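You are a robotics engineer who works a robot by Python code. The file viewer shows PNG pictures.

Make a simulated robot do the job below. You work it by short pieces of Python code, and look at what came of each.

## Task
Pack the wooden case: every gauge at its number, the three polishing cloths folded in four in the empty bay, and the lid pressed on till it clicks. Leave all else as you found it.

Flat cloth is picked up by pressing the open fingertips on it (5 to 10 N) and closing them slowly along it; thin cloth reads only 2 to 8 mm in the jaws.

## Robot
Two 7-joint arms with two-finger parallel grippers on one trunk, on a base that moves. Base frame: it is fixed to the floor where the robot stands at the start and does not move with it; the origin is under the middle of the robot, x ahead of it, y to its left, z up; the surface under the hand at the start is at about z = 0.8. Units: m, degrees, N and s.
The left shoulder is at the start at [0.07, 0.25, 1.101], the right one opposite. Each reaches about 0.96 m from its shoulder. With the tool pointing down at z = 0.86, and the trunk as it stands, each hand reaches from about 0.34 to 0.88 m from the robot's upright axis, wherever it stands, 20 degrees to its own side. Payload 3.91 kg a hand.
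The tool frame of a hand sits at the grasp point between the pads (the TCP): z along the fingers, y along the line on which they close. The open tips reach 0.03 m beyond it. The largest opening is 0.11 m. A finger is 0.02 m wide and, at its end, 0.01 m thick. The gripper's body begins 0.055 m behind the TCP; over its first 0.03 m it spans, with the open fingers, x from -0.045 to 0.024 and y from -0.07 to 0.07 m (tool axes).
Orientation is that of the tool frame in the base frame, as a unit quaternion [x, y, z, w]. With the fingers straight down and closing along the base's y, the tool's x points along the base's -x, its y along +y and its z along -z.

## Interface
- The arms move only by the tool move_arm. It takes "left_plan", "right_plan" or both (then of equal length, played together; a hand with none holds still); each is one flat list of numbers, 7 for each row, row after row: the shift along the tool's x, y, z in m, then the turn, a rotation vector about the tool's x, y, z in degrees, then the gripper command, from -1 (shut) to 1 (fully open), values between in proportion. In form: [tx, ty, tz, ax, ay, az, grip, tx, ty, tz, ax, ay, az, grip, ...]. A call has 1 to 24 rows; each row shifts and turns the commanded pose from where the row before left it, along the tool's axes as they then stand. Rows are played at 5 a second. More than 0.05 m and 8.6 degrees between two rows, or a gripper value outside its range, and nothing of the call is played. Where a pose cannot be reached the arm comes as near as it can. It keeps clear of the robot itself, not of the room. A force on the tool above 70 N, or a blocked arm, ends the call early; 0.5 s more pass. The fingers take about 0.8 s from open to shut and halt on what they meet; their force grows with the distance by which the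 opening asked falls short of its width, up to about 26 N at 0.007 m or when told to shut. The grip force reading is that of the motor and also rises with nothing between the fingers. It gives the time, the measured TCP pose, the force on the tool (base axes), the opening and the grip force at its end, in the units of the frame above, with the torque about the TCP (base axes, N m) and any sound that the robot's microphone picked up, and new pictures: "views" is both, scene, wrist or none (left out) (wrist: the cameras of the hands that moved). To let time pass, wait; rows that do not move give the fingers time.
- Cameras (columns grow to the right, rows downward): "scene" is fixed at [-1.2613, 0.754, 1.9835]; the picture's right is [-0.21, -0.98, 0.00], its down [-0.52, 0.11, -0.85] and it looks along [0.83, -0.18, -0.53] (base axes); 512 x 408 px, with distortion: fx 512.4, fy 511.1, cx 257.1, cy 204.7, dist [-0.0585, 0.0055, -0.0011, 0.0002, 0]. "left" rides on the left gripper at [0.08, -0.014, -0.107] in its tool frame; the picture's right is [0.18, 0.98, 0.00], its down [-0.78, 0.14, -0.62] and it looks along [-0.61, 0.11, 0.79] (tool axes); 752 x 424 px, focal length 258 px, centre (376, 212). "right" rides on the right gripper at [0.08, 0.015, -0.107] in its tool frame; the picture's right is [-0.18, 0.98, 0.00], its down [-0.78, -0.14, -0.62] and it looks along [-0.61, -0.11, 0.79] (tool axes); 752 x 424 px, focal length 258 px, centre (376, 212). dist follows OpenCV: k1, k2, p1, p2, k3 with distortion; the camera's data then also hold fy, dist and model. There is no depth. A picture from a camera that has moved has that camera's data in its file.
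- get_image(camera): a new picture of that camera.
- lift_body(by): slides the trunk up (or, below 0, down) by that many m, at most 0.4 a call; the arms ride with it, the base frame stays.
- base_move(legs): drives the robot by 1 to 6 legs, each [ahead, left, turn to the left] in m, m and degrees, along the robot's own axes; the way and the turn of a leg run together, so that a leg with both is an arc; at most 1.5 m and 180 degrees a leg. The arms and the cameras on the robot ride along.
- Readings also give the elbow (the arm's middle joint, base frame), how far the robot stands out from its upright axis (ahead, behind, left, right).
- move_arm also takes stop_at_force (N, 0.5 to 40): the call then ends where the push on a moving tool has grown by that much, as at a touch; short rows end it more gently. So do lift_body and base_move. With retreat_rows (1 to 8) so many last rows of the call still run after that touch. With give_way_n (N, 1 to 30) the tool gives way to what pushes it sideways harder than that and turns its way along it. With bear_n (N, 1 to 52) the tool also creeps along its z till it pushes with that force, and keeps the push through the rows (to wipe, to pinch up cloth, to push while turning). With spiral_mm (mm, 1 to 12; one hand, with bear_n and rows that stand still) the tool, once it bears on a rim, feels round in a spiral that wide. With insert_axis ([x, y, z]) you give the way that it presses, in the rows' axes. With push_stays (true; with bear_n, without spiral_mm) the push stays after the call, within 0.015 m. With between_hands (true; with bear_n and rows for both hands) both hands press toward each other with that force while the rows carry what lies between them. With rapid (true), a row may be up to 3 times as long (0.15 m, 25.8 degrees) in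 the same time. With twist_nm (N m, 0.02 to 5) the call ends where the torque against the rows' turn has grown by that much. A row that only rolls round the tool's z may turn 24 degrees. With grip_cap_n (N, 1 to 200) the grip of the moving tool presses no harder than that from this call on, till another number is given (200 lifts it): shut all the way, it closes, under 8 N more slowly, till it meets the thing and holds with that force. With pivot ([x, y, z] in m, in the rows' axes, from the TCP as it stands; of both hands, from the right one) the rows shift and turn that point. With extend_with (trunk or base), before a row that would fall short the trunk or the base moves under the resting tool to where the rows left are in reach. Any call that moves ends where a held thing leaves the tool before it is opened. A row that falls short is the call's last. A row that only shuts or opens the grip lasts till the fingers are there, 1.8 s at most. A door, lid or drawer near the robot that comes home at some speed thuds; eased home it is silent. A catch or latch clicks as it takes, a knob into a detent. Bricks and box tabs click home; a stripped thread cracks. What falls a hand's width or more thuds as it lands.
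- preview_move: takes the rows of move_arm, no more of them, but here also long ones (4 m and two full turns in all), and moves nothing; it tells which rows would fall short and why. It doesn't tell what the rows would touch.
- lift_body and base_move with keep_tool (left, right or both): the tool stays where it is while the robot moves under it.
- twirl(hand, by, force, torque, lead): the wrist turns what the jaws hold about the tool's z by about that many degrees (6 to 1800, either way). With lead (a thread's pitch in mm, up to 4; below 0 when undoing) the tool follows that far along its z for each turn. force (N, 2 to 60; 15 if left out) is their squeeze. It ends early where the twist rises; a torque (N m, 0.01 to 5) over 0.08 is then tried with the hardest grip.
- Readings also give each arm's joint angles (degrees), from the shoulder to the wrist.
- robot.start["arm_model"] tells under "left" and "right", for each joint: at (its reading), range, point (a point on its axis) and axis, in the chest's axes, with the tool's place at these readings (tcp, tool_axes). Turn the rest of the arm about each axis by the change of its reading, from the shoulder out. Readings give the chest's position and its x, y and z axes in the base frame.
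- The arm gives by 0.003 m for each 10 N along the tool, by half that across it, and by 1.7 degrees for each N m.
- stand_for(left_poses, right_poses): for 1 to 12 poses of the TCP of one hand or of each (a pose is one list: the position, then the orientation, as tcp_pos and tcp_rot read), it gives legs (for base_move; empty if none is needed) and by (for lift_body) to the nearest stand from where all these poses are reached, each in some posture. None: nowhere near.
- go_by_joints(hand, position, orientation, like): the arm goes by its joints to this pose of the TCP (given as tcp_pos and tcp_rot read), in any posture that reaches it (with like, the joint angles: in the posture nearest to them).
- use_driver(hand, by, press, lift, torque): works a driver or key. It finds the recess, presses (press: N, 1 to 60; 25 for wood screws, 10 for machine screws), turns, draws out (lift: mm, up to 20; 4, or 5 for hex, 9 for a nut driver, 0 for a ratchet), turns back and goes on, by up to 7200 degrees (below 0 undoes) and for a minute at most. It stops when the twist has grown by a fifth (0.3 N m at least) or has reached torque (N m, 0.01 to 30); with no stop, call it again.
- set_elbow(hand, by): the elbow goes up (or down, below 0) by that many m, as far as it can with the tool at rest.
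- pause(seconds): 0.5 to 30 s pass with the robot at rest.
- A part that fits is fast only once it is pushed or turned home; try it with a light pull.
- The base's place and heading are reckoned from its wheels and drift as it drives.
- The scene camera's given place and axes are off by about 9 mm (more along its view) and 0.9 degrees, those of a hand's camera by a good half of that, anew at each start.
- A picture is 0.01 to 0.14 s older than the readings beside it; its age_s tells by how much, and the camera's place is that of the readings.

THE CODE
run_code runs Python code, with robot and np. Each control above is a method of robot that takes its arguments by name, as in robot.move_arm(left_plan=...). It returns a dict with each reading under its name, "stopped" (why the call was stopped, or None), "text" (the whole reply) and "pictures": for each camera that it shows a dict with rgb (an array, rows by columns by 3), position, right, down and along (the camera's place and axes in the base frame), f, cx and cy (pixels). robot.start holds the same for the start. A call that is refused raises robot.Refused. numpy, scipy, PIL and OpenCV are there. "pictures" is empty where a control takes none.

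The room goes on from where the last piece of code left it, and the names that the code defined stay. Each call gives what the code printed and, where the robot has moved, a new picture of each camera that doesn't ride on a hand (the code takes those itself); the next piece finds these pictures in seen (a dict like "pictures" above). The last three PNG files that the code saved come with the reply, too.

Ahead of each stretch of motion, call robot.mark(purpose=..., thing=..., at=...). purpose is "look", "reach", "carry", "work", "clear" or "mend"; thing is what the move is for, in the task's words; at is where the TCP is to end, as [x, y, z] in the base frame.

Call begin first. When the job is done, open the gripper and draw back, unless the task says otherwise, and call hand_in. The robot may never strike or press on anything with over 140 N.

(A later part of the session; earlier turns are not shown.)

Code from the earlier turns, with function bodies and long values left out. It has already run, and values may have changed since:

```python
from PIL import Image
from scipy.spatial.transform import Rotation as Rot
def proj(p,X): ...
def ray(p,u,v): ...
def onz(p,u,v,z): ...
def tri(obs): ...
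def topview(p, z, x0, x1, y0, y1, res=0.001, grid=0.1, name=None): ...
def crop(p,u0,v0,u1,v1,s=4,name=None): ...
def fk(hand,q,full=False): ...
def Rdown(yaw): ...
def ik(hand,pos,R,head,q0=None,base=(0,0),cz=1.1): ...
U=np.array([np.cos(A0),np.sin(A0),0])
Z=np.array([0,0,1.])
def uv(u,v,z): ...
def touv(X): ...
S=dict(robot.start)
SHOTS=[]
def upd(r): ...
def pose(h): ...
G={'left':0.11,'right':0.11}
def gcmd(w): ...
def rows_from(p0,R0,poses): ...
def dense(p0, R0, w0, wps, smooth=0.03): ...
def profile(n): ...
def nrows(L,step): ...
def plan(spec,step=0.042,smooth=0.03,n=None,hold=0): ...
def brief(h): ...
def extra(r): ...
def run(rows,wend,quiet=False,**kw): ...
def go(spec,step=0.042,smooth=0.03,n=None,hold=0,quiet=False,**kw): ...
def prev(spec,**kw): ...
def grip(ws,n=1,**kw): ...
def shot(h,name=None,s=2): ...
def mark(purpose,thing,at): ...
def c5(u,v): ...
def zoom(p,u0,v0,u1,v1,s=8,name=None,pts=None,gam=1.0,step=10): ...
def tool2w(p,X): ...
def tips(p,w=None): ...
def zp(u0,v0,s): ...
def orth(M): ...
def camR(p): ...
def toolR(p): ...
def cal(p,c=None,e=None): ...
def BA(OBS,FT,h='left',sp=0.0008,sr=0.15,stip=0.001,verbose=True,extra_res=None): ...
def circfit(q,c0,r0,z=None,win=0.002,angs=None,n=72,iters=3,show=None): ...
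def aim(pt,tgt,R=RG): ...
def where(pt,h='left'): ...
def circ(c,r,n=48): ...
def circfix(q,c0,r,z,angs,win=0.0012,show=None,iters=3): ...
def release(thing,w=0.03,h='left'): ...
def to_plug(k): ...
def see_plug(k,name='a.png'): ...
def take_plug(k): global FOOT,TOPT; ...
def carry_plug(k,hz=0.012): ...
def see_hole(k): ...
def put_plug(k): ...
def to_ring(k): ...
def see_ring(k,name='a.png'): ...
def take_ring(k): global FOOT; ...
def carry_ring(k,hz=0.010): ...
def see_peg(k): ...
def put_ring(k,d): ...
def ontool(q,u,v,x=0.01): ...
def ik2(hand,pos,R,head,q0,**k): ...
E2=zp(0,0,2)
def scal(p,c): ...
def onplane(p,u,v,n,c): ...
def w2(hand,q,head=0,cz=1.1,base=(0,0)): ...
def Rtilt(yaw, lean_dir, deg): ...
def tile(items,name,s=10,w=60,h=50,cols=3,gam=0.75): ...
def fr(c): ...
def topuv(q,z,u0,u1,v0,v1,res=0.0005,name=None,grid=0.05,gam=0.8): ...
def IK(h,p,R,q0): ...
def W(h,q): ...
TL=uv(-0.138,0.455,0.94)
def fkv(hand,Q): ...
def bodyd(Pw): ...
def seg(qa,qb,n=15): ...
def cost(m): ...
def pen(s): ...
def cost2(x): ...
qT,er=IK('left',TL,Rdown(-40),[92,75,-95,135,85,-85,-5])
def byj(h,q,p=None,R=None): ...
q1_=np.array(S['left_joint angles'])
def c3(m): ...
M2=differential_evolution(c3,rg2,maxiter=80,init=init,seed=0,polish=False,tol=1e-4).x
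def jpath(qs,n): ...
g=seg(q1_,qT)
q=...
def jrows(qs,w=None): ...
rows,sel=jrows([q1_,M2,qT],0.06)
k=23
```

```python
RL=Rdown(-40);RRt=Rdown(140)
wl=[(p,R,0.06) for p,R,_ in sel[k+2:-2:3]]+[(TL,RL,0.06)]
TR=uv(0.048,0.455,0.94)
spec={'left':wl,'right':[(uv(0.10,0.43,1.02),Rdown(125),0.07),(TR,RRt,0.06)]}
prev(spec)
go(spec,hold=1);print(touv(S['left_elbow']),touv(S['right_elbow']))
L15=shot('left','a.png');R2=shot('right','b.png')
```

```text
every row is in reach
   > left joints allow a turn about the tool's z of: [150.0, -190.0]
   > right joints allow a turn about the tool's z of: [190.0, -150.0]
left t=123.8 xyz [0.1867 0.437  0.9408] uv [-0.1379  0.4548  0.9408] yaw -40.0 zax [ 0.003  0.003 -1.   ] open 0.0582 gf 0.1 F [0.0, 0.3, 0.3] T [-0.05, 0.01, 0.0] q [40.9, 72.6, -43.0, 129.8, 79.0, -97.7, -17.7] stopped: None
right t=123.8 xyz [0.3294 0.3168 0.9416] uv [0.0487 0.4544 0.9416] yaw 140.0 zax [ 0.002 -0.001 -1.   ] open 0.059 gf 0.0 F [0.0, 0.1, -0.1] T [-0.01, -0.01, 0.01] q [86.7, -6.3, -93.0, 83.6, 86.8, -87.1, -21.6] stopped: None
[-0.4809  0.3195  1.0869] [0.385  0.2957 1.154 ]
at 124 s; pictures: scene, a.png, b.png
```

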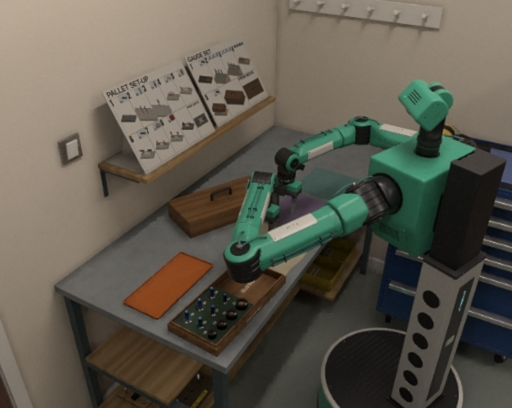

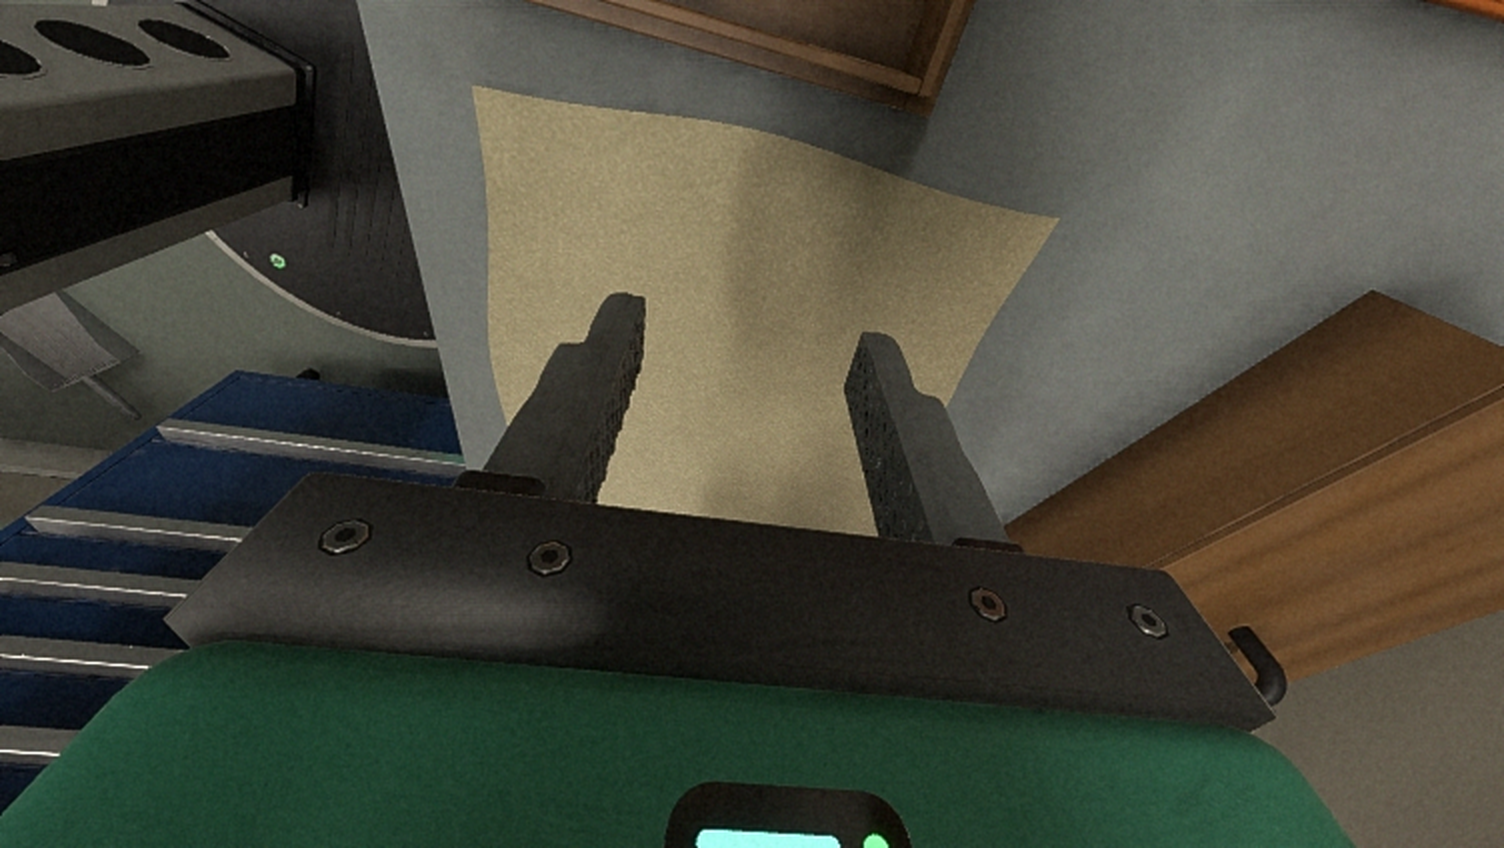

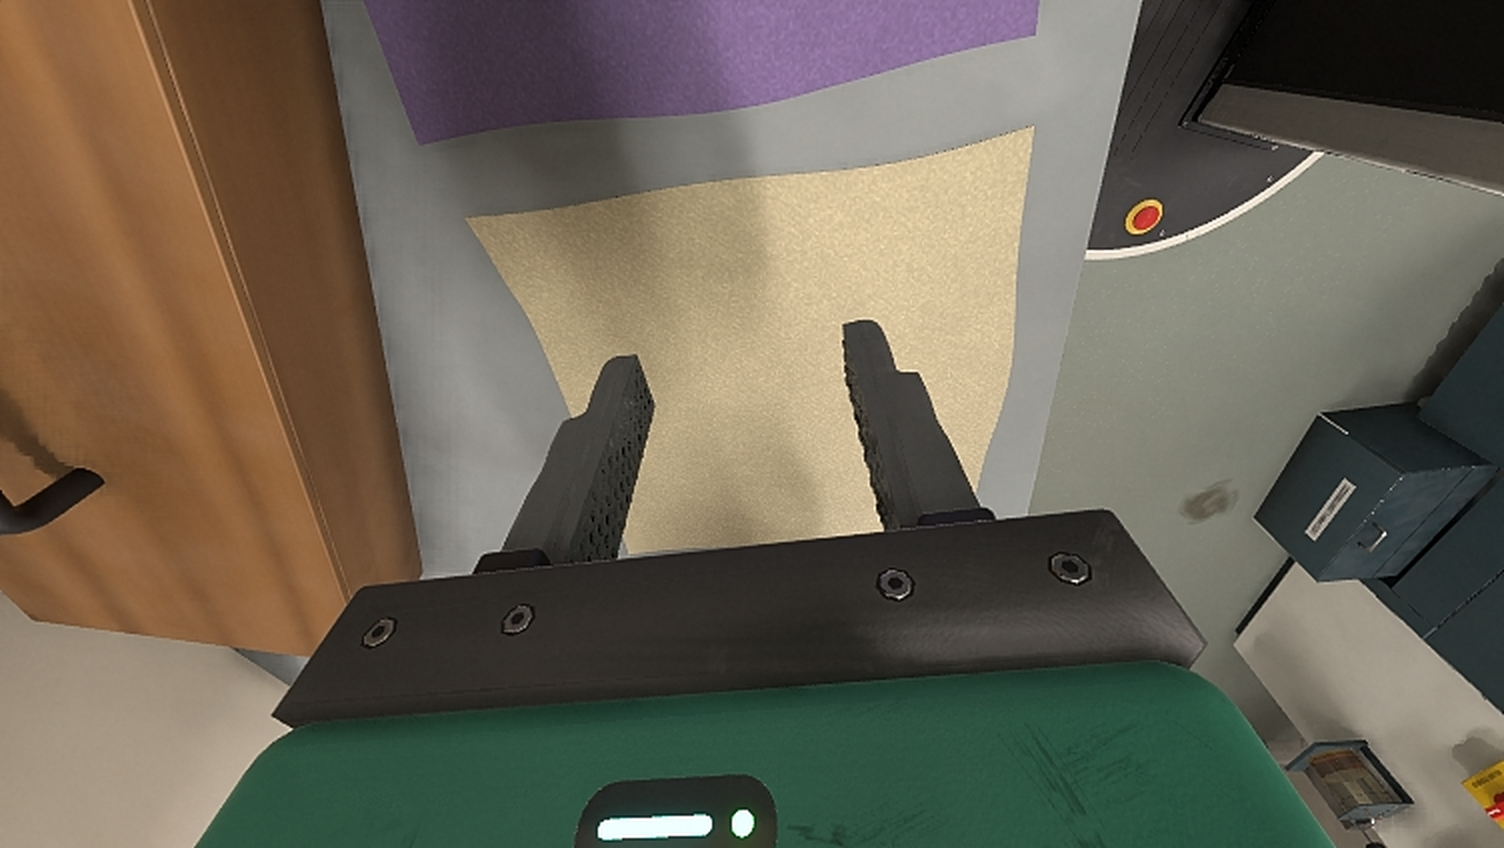

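```python
ql,qr=cal(L15),cal(R2);ZC=0.801
c={'FL':onz(ql,*E2(472,86),ZC),'BL':onz(ql,*E2(1060,218),ZC),'ML':onz(ql,*E2(750,128),ZC),'BR':onz(qr,*E2(466,217),ZC),'FR':onz(qr,*E2(1034,126),ZC),'MR':onz(qr,*E2(750,178),ZC),'pBL':onz(qr,*E2(420,145),ZC),'pFL':onz(qr,*E2(1036,36),ZC)}
for k_,v in c.items(): print(k_,touv(v))
print('case BR inner',touv(onz(ql,*E2(920,78),0.837)))
im=Image.new('RGB',(1500,860));im.paste(topuv(ql,ZC,-0.25,0.2,0.25,0.76,0.0006),(0,0));im.paste(topuv(qr,ZC,-0.25,0.2,0.25,0.76,0.0006),(750,0));im.save('a.png')
```

```text
FL [-0.1709  0.3399  0.801 ]
BL [-0.1642  0.5919  0.801 ]
ML [-0.1753  0.4485  0.801 ]
BR [0.0823 0.5791 0.801 ]
FR [0.0756 0.3298 0.801 ]
MR [0.0762 0.4483 0.801 ]
pBL [0.1128 0.5833 0.801 ]
pFL [0.1063 0.3337 0.801 ]
case BR inner [-0.2041  0.5001  0.837 ]
at 124 s; pictures: a.png
```

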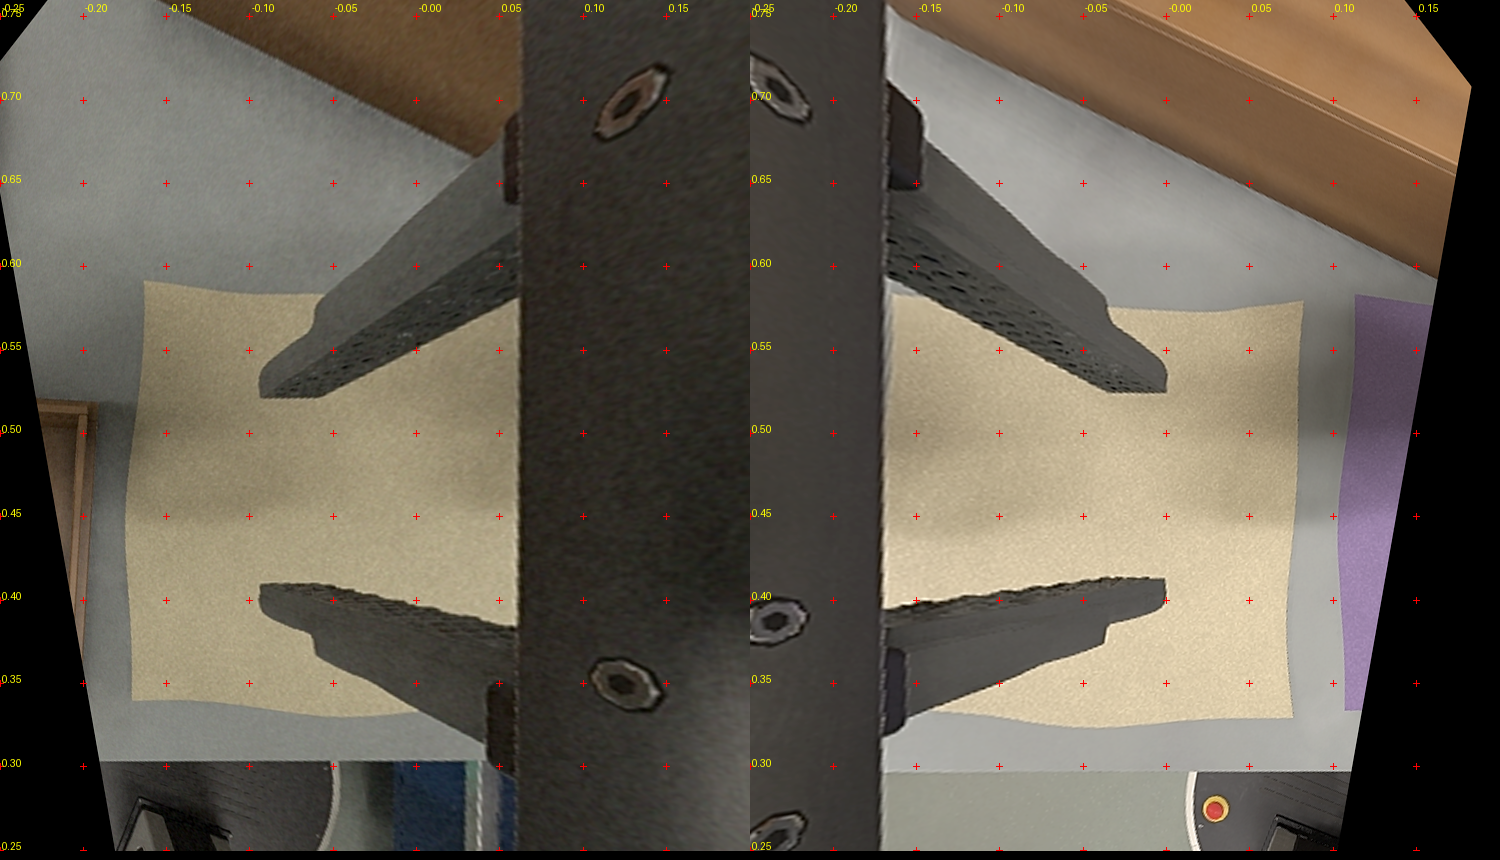

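```python
PLf=uv(-0.146,0.4655,0.839);PRf=uv(0.050,0.4535,0.839)
mark('reach','yellow polishing cloth',PLf-[0,0,0.009])
go({'left':[(PLf,RL,0.06)],'right':[(PRf,RRt,0.06)]},step=0.03)
print(touv(S['left_elbow']))
F0={h:np.array(S[h+'_wrist_force']) for h in('left','right')}
mark('work','yellow polishing cloth',PLf-[0,0,0.009])
r=grip({'left':0.06,'right':0.06},n=6,bear_n=7)
shot('left','a.png');shot('right','b.png');
```

```text
> left joints allow a turn about the tool's z of: [150.0, -210.0]
   > right joints allow a turn about the tool's z of: [200.0, -150.0]
left t=125.1 xyz [0.1879 0.4506 0.8385] uv [-0.1457  0.466   0.8385] yaw -40.1 zax [-0.003 -0.001 -1.   ] open 0.0582 gf 0.1 F [-0.1, 0.0, 0.4] T [-0.02, -0.02, 0.0] q [31.6, 70.8, -48.7, 123.3, 67.9, -86.6, -21.9] stopped: None
right t=125.1 xyz [0.3301 0.3157 0.8385] uv [0.0499 0.454  0.8385] yaw 139.9 zax [-0.001 -0.002 -1.   ] open 0.059 gf 0.0 F [-0.1, 0.1, -0.1] T [-0.01, -0.01, 0.0] q [78.7, -7.0, -99.6, 79.8, 80.1, -80.0, -23.0] stopped: None
[-0.4806  0.3082  1.0619]
   > left_mean force: [-0.65, 0.04, 3.71]
   > right_mean force: [0.15, -0.06, 4.15]
   > left joints allow a turn about the tool's z of: [150.0, -210.0]
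   > right joints allow a turn about the tool's z of: [200.0, -140.0]
left t=127.0 xyz [0.1874 0.4505 0.8323] uv [-0.146   0.4656  0.8323] yaw -40.0 zax [ 0.003  0.001 -1.   ] open 0.0576 gf 0.4 F [-0.4, 0.5, 5.7] T [0.13, -0.04, 0.01] q [31.0, 70.7, -49.0, 122.9, 67.0, -85.5, -22.0] stopped: None
right t=127.0 xyz [0.33   0.3155 0.8303] uv [0.05   0.4538 0.8303] yaw 140.0 zax [ 0.001 -0.003 -1.   ] open 0.059 gf 0.1 F [-0.1, -0.8, 7.6] T [-0.11, 0.01, 0.0] q [77.9, -7.2, -100.0, 78.9, 79.6, -79.6, -23.5] stopped: None
at 127 s; pictures: scene, a.png, b.png
```

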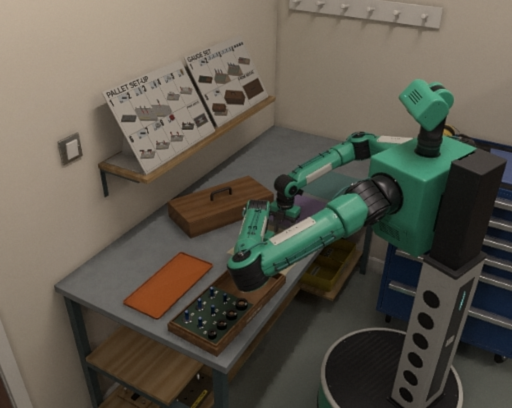

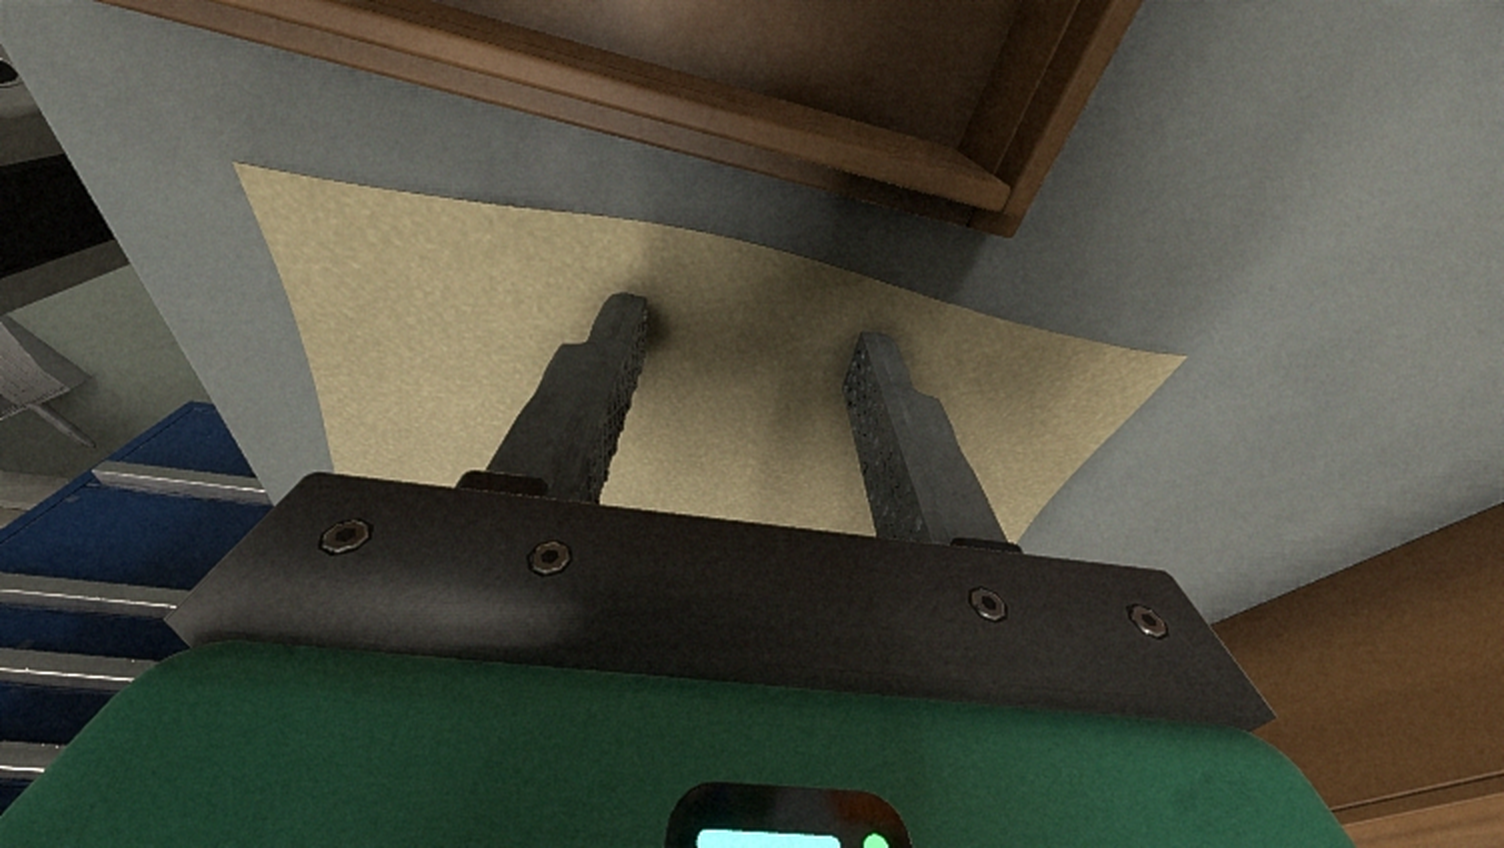

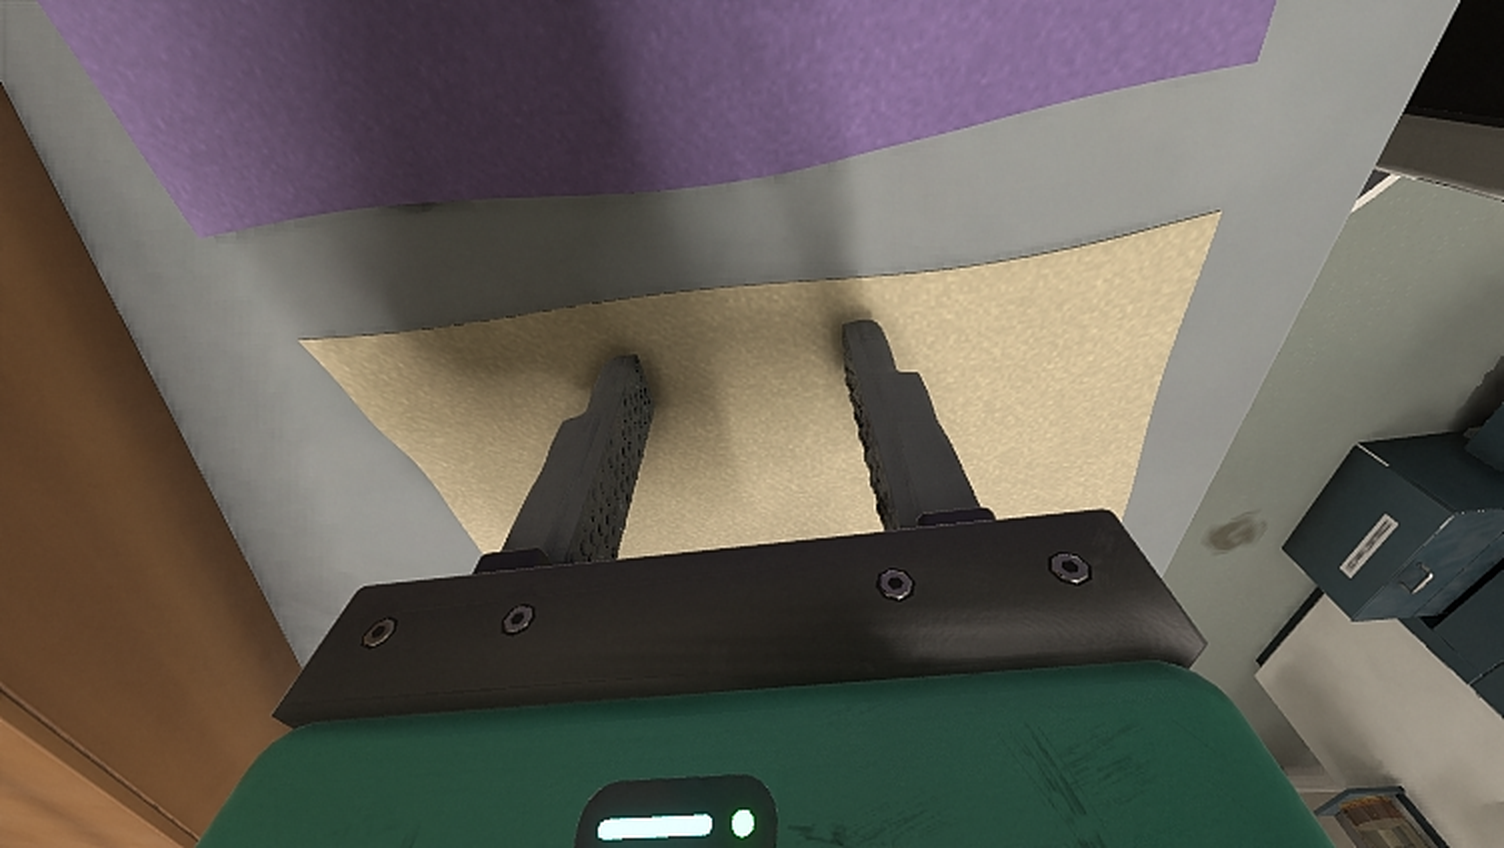

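```python
def pinch(hs,n=10,f=7,pre=1):
    rows={h:np.array([np.r_[np.zeros(6),gcmd(w)] for w in np.r_[[G[h]]*pre,np.linspace(G[h],0,n+1)[1:],0]]) for h in hs}
    return run(rows,{h:0.0 for h in hs},bear_n=f)
pinch(['left','right'])
shot('left','a.png');shot('right','b.png');
```

```text
> left_mean force: [0.18, -0.67, 7.07]
   > right_mean force: [-0.29, 0.82, 6.94]
   > left joints allow a turn about the tool's z of: [150.0, -210.0]
   > right joints allow a turn about the tool's z of: [200.0, -140.0]
left t=136.2 xyz [0.1878 0.4494 0.8321] uv [-0.145   0.465   0.8321] yaw -39.9 zax [-0.001 -0.002 -1.   ] open 0.006 gf 3.5 F [0.6, -1.3, 7.5] T [0.0, -0.01, 0.01] q [31.0, 70.5, -48.9, 122.9, 67.1, -85.8, -21.8] stopped: None
right t=136.2 xyz [0.3296 0.3157 0.8306] uv [0.0496 0.4537 0.8306] yaw 140.2 zax [-0.006  0.002 -1.   ] open 0.006 gf 3.6 F [-1.1, 1.9, 5.5] T [0.04, 0.05, 0.02] q [77.6, -7.1, -99.6, 79.1, 79.4, -79.6, -23.7] stopped: None
at 136 s; pictures: scene, a.png, b.png
```

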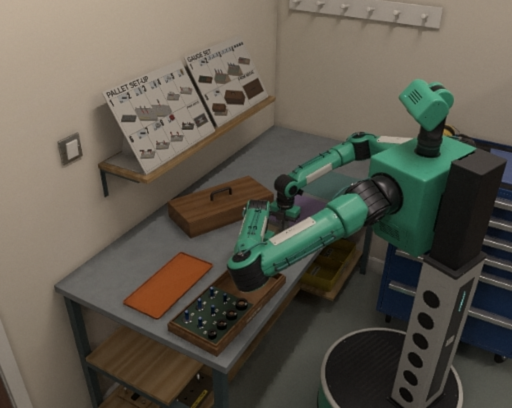

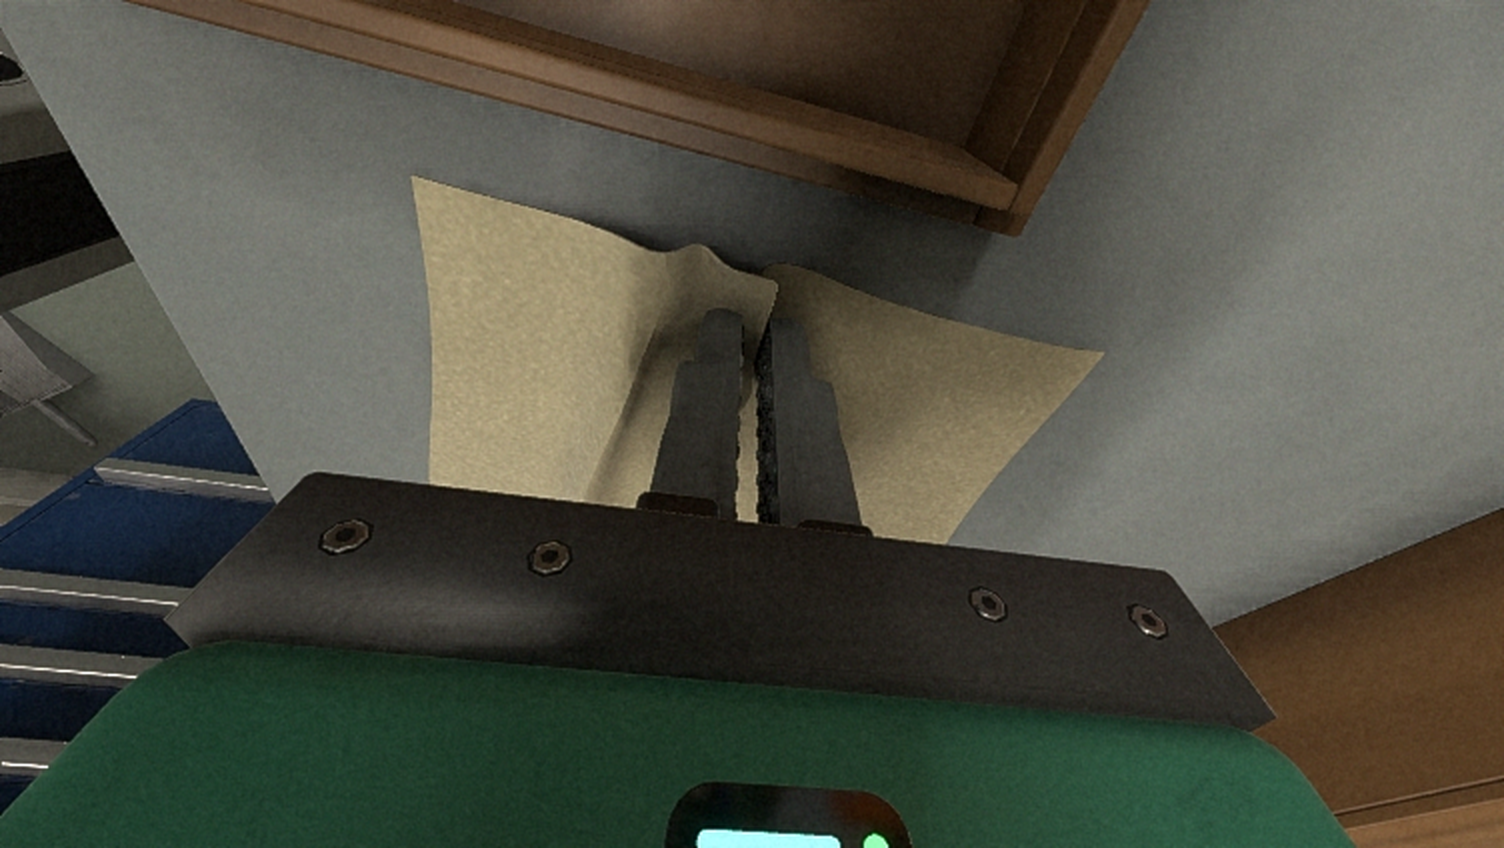

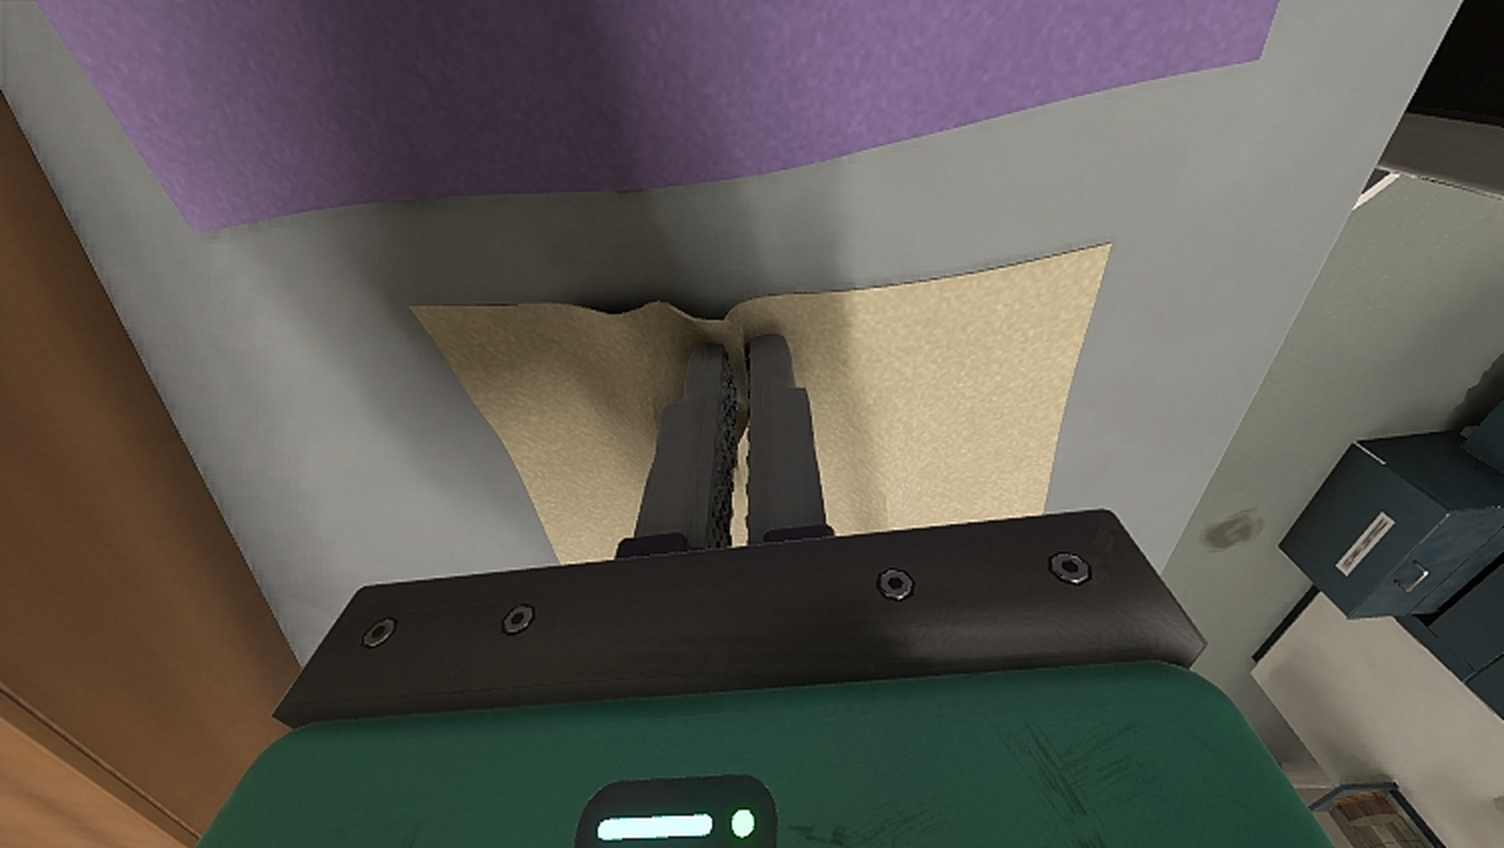

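```python
ql,qr=cal(SHOTS[-2]),cal(SHOTS[-1])
for nm,q,xy in(('FL',ql,(412,177)),('BL',ql,(1104,351)),('BR',qr,(410,307)),('FR',qr,(1112,242))): print(nm,touv(onz(q,*E2(*xy),ZC)-q['tp']))
PB={h:pose(h)[0].copy() for h in('left','right')};RH={'left':RL,'right':RRt}
def both(ws,**k):
    # waypoints as (dU,dV,height of the tips over their pinch level[,lean toward +V[,opening]])
    spec={}
    for h in('left','right'):
        L_=[]
        for w in ws:
            lean=w[3] if len(w)>3 else 0
            R=Rot.from_rotvec(-U*np.radians(lean)).as_matrix()@RH[h]
            tip=PB[h]-0.03*Z+uv(*w[:3])
            L_.append((tip-0.03*R[:,2],R,w[4] if len(w)>4 else None))
        spec[h]=L_
    return spec
mark('work','yellow polishing cloth',PB['left']+uv(0.01,-0.075,0.125))
spec=both([(0,-0.005,0.04),(0.005,-0.035,0.10),(0.01,-0.075,0.125)]);prev(spec)
go(spec,step=0.02,hold=2)
shot('left','a.png');shot('right','b.png');zoom(shot('scene'),200,140,360,300,6,'c.png');
```

```text
FL [-0.0293 -0.0853 -0.0311]
BL [-0.0153  0.1008 -0.0311]
BR [ 0.0349  0.0871 -0.0296]
FR [ 0.0213 -0.0995 -0.0296]
every row is in reach
   > left_mean force: [-0.04, 0.07, 0.22]
   > right_mean force: [-0.02, 0.12, 0.13]
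   > left joints allow a turn about the tool's z of: [160.0, -180.0]
   > right joints allow a turn about the tool's z of: [190.0, -160.0]
left t=138.7 xyz [0.1471 0.3866 0.9549] uv [-0.1358  0.3907  0.9549] yaw -39.8 zax [-0.003 -0.008 -1.   ] open 0.002 gf 25.9 F [-0.1, 0.2, 0.0] T [-0.04, -0.03, -0.01] q [38.9, 76.0, -41.3, 140.1, 81.9, -97.3, -9.5] stopped: None
right t=138.7 xyz [0.2889 0.252  0.9519] uv [0.0593 0.3787 0.9519] yaw 139.7 zax [ 0.002 -0.005 -1.   ] open 0.002 gf 26.2 F [0.1, 0.2, 0.0] T [-0.01, 0.02, 0.0] q [86.6, -1.3, -92.1, 99.5, 86.1, -88.8, -10.3] stopped: None
at 140 s; pictures: scene, a.png, b.png, c.png
```

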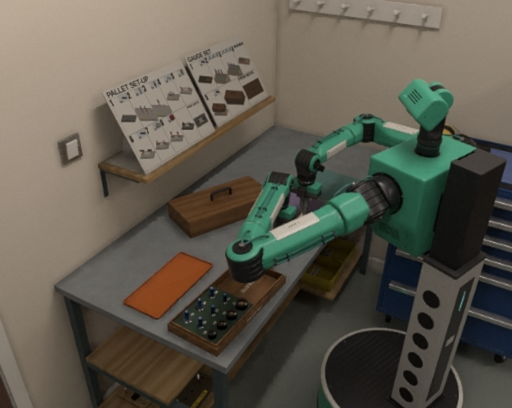

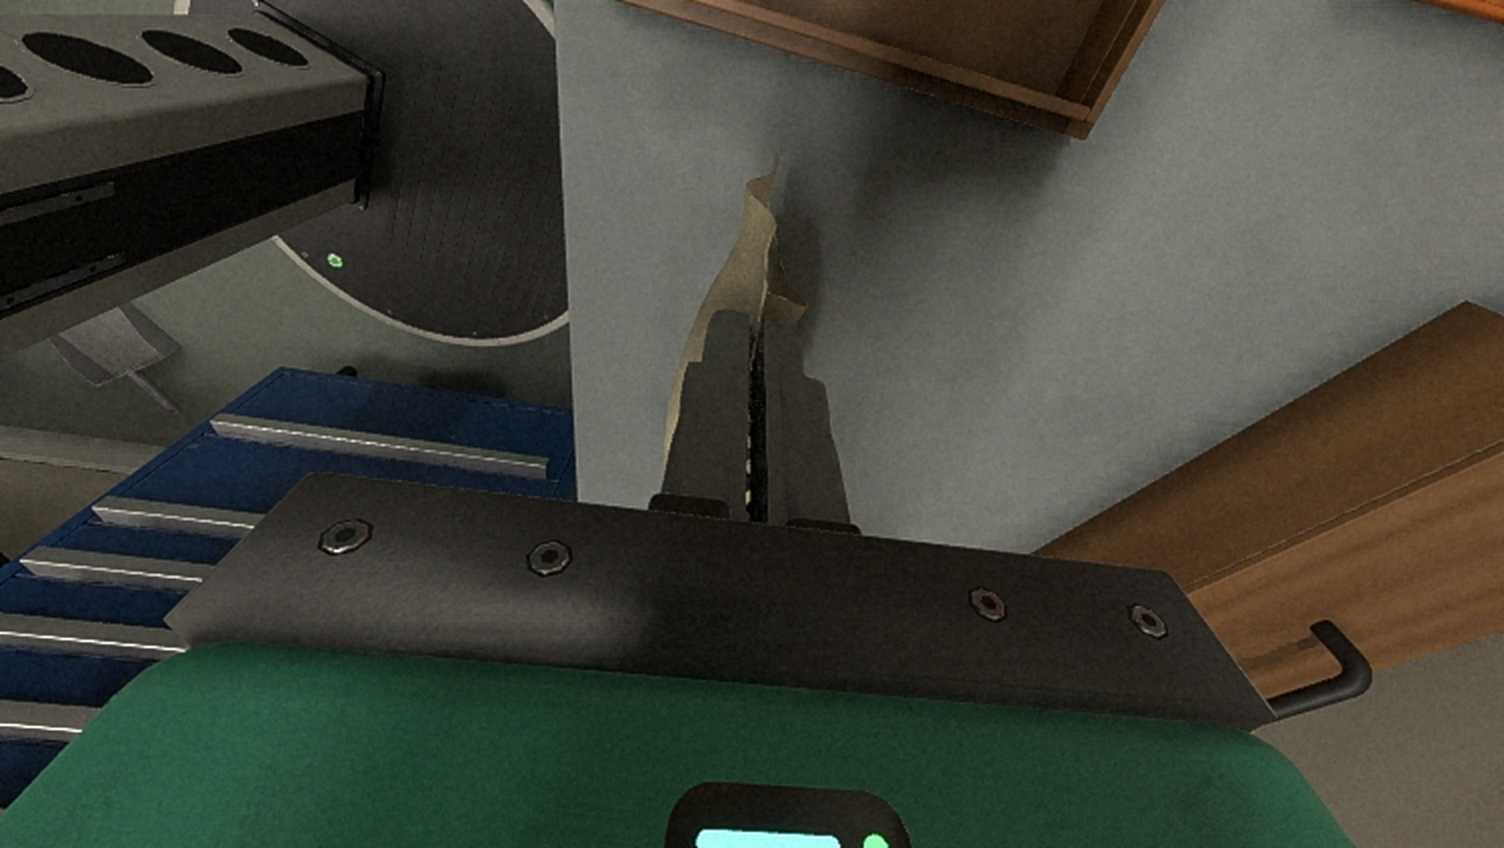

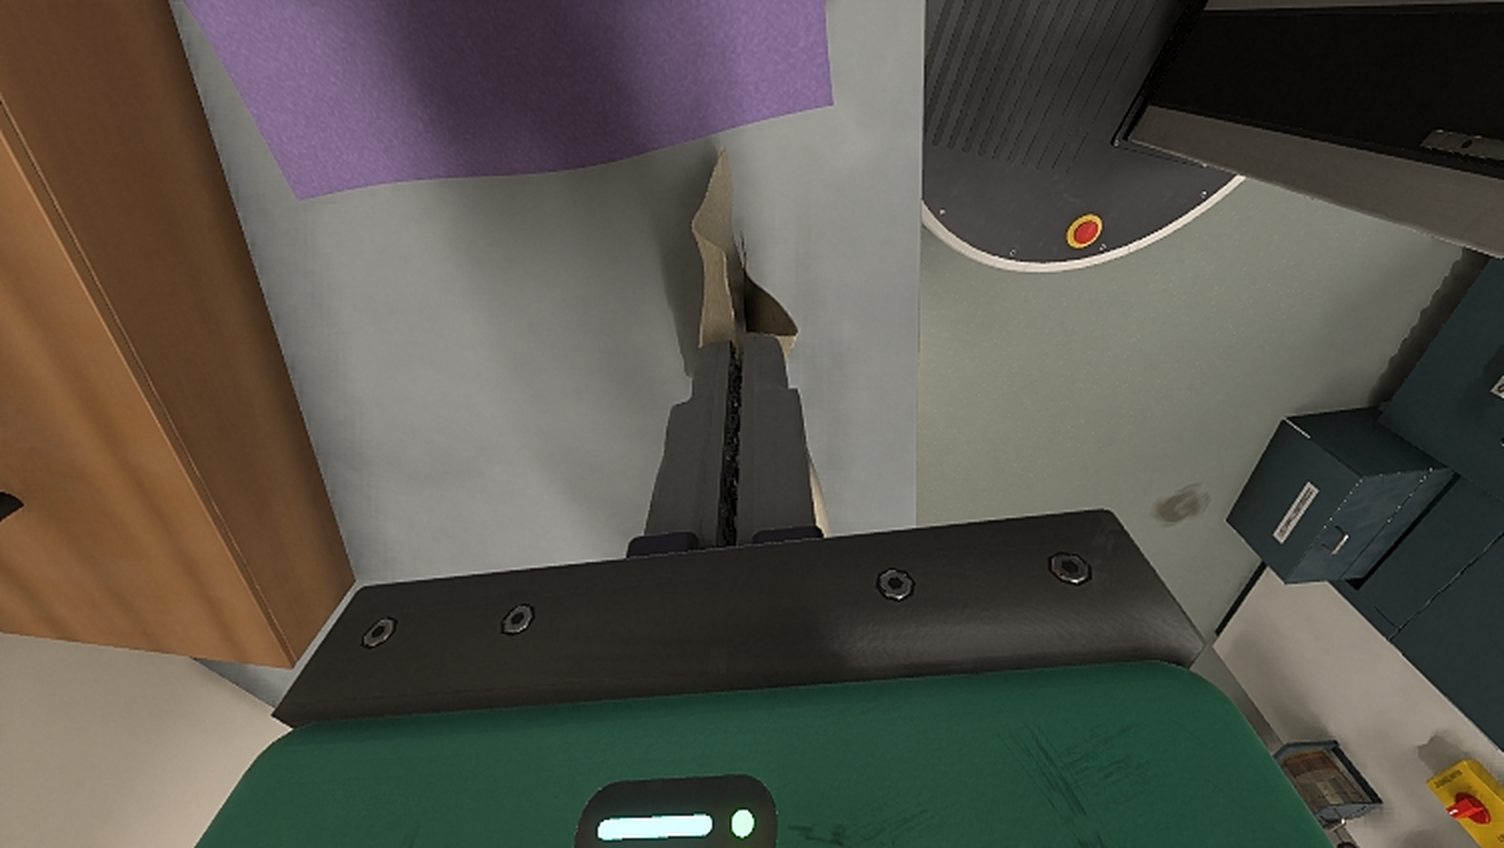

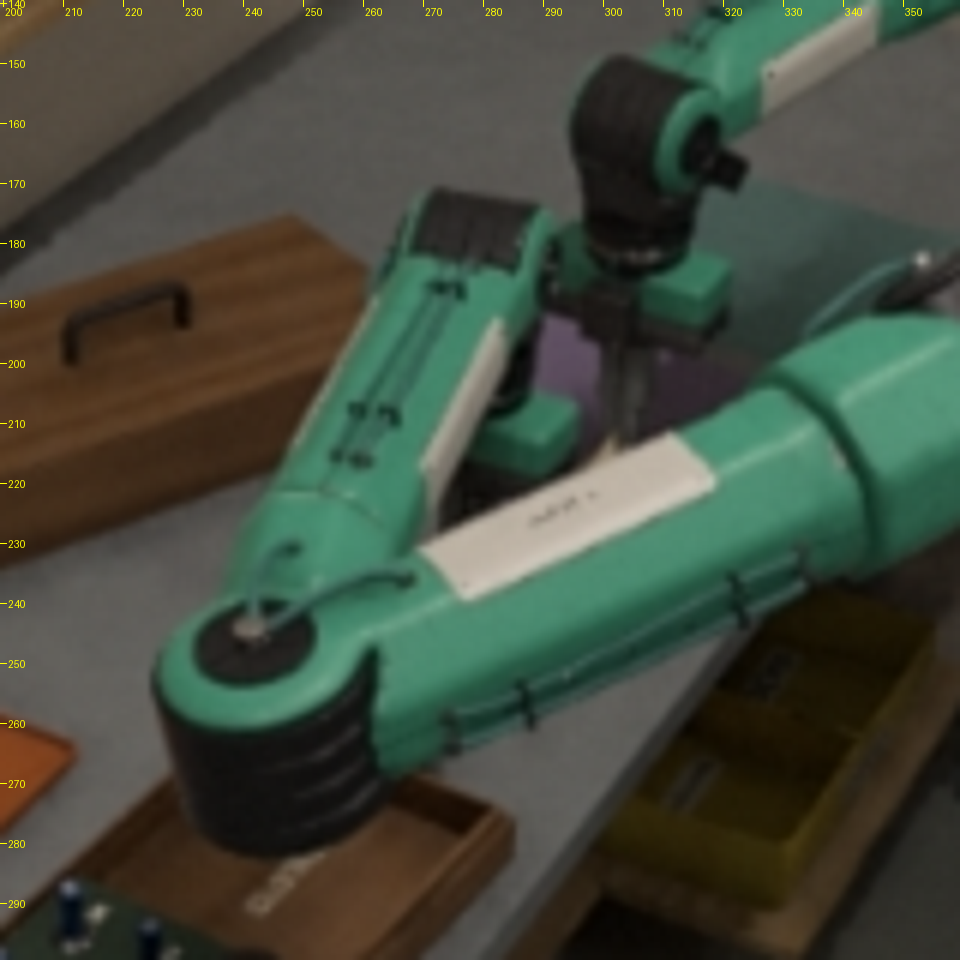

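```python
mark('work','yellow polishing cloth',PB['left']+uv(0.01,0.06,0.006))
spec=both([(0.01,-0.045,0.10,2),(0.01,-0.008,0.073,5),(0.01,0.027,0.042,9),(0.01,0.052,0.014,12),(0.01,0.062,0.007,12)]);prev(spec)
go(spec,step=0.016,smooth=0.015,hold=1)
shot('left','a.png');shot('right','b.png');
```

```text
every row is in reach
   > left joints allow a turn about the tool's z of: [140.0, -210.0]
   > right joints allow a turn about the tool's z of: [210.0, -120.0]
left t=143.7 xyz [0.2396 0.4948 0.8396] uv [-0.1345  0.5331  0.8396] yaw -40.3 zax [-0.13  -0.152 -0.98 ] open 0.002 gf 25.8 F [-0.1, -0.1, 2.3] T [0.0, -0.02, 0.0] q [39.4, 60.8, -47.9, 104.8, 76.8, -97.7, -33.0] stopped: None
right t=143.7 xyz [0.3798 0.3617 0.8386] uv [0.0584 0.5212 0.8386] yaw 140.1 zax [-0.129 -0.158 -0.979] open 0.002 gf 25.9 F [-1.2, -0.8, 2.9] T [-0.01, 0.07, 0.0] q [76.6, -16.1, -95.5, 51.6, 89.4, -88.7, -43.7] stopped: None
at 144 s; pictures: scene, a.png, b.png
```

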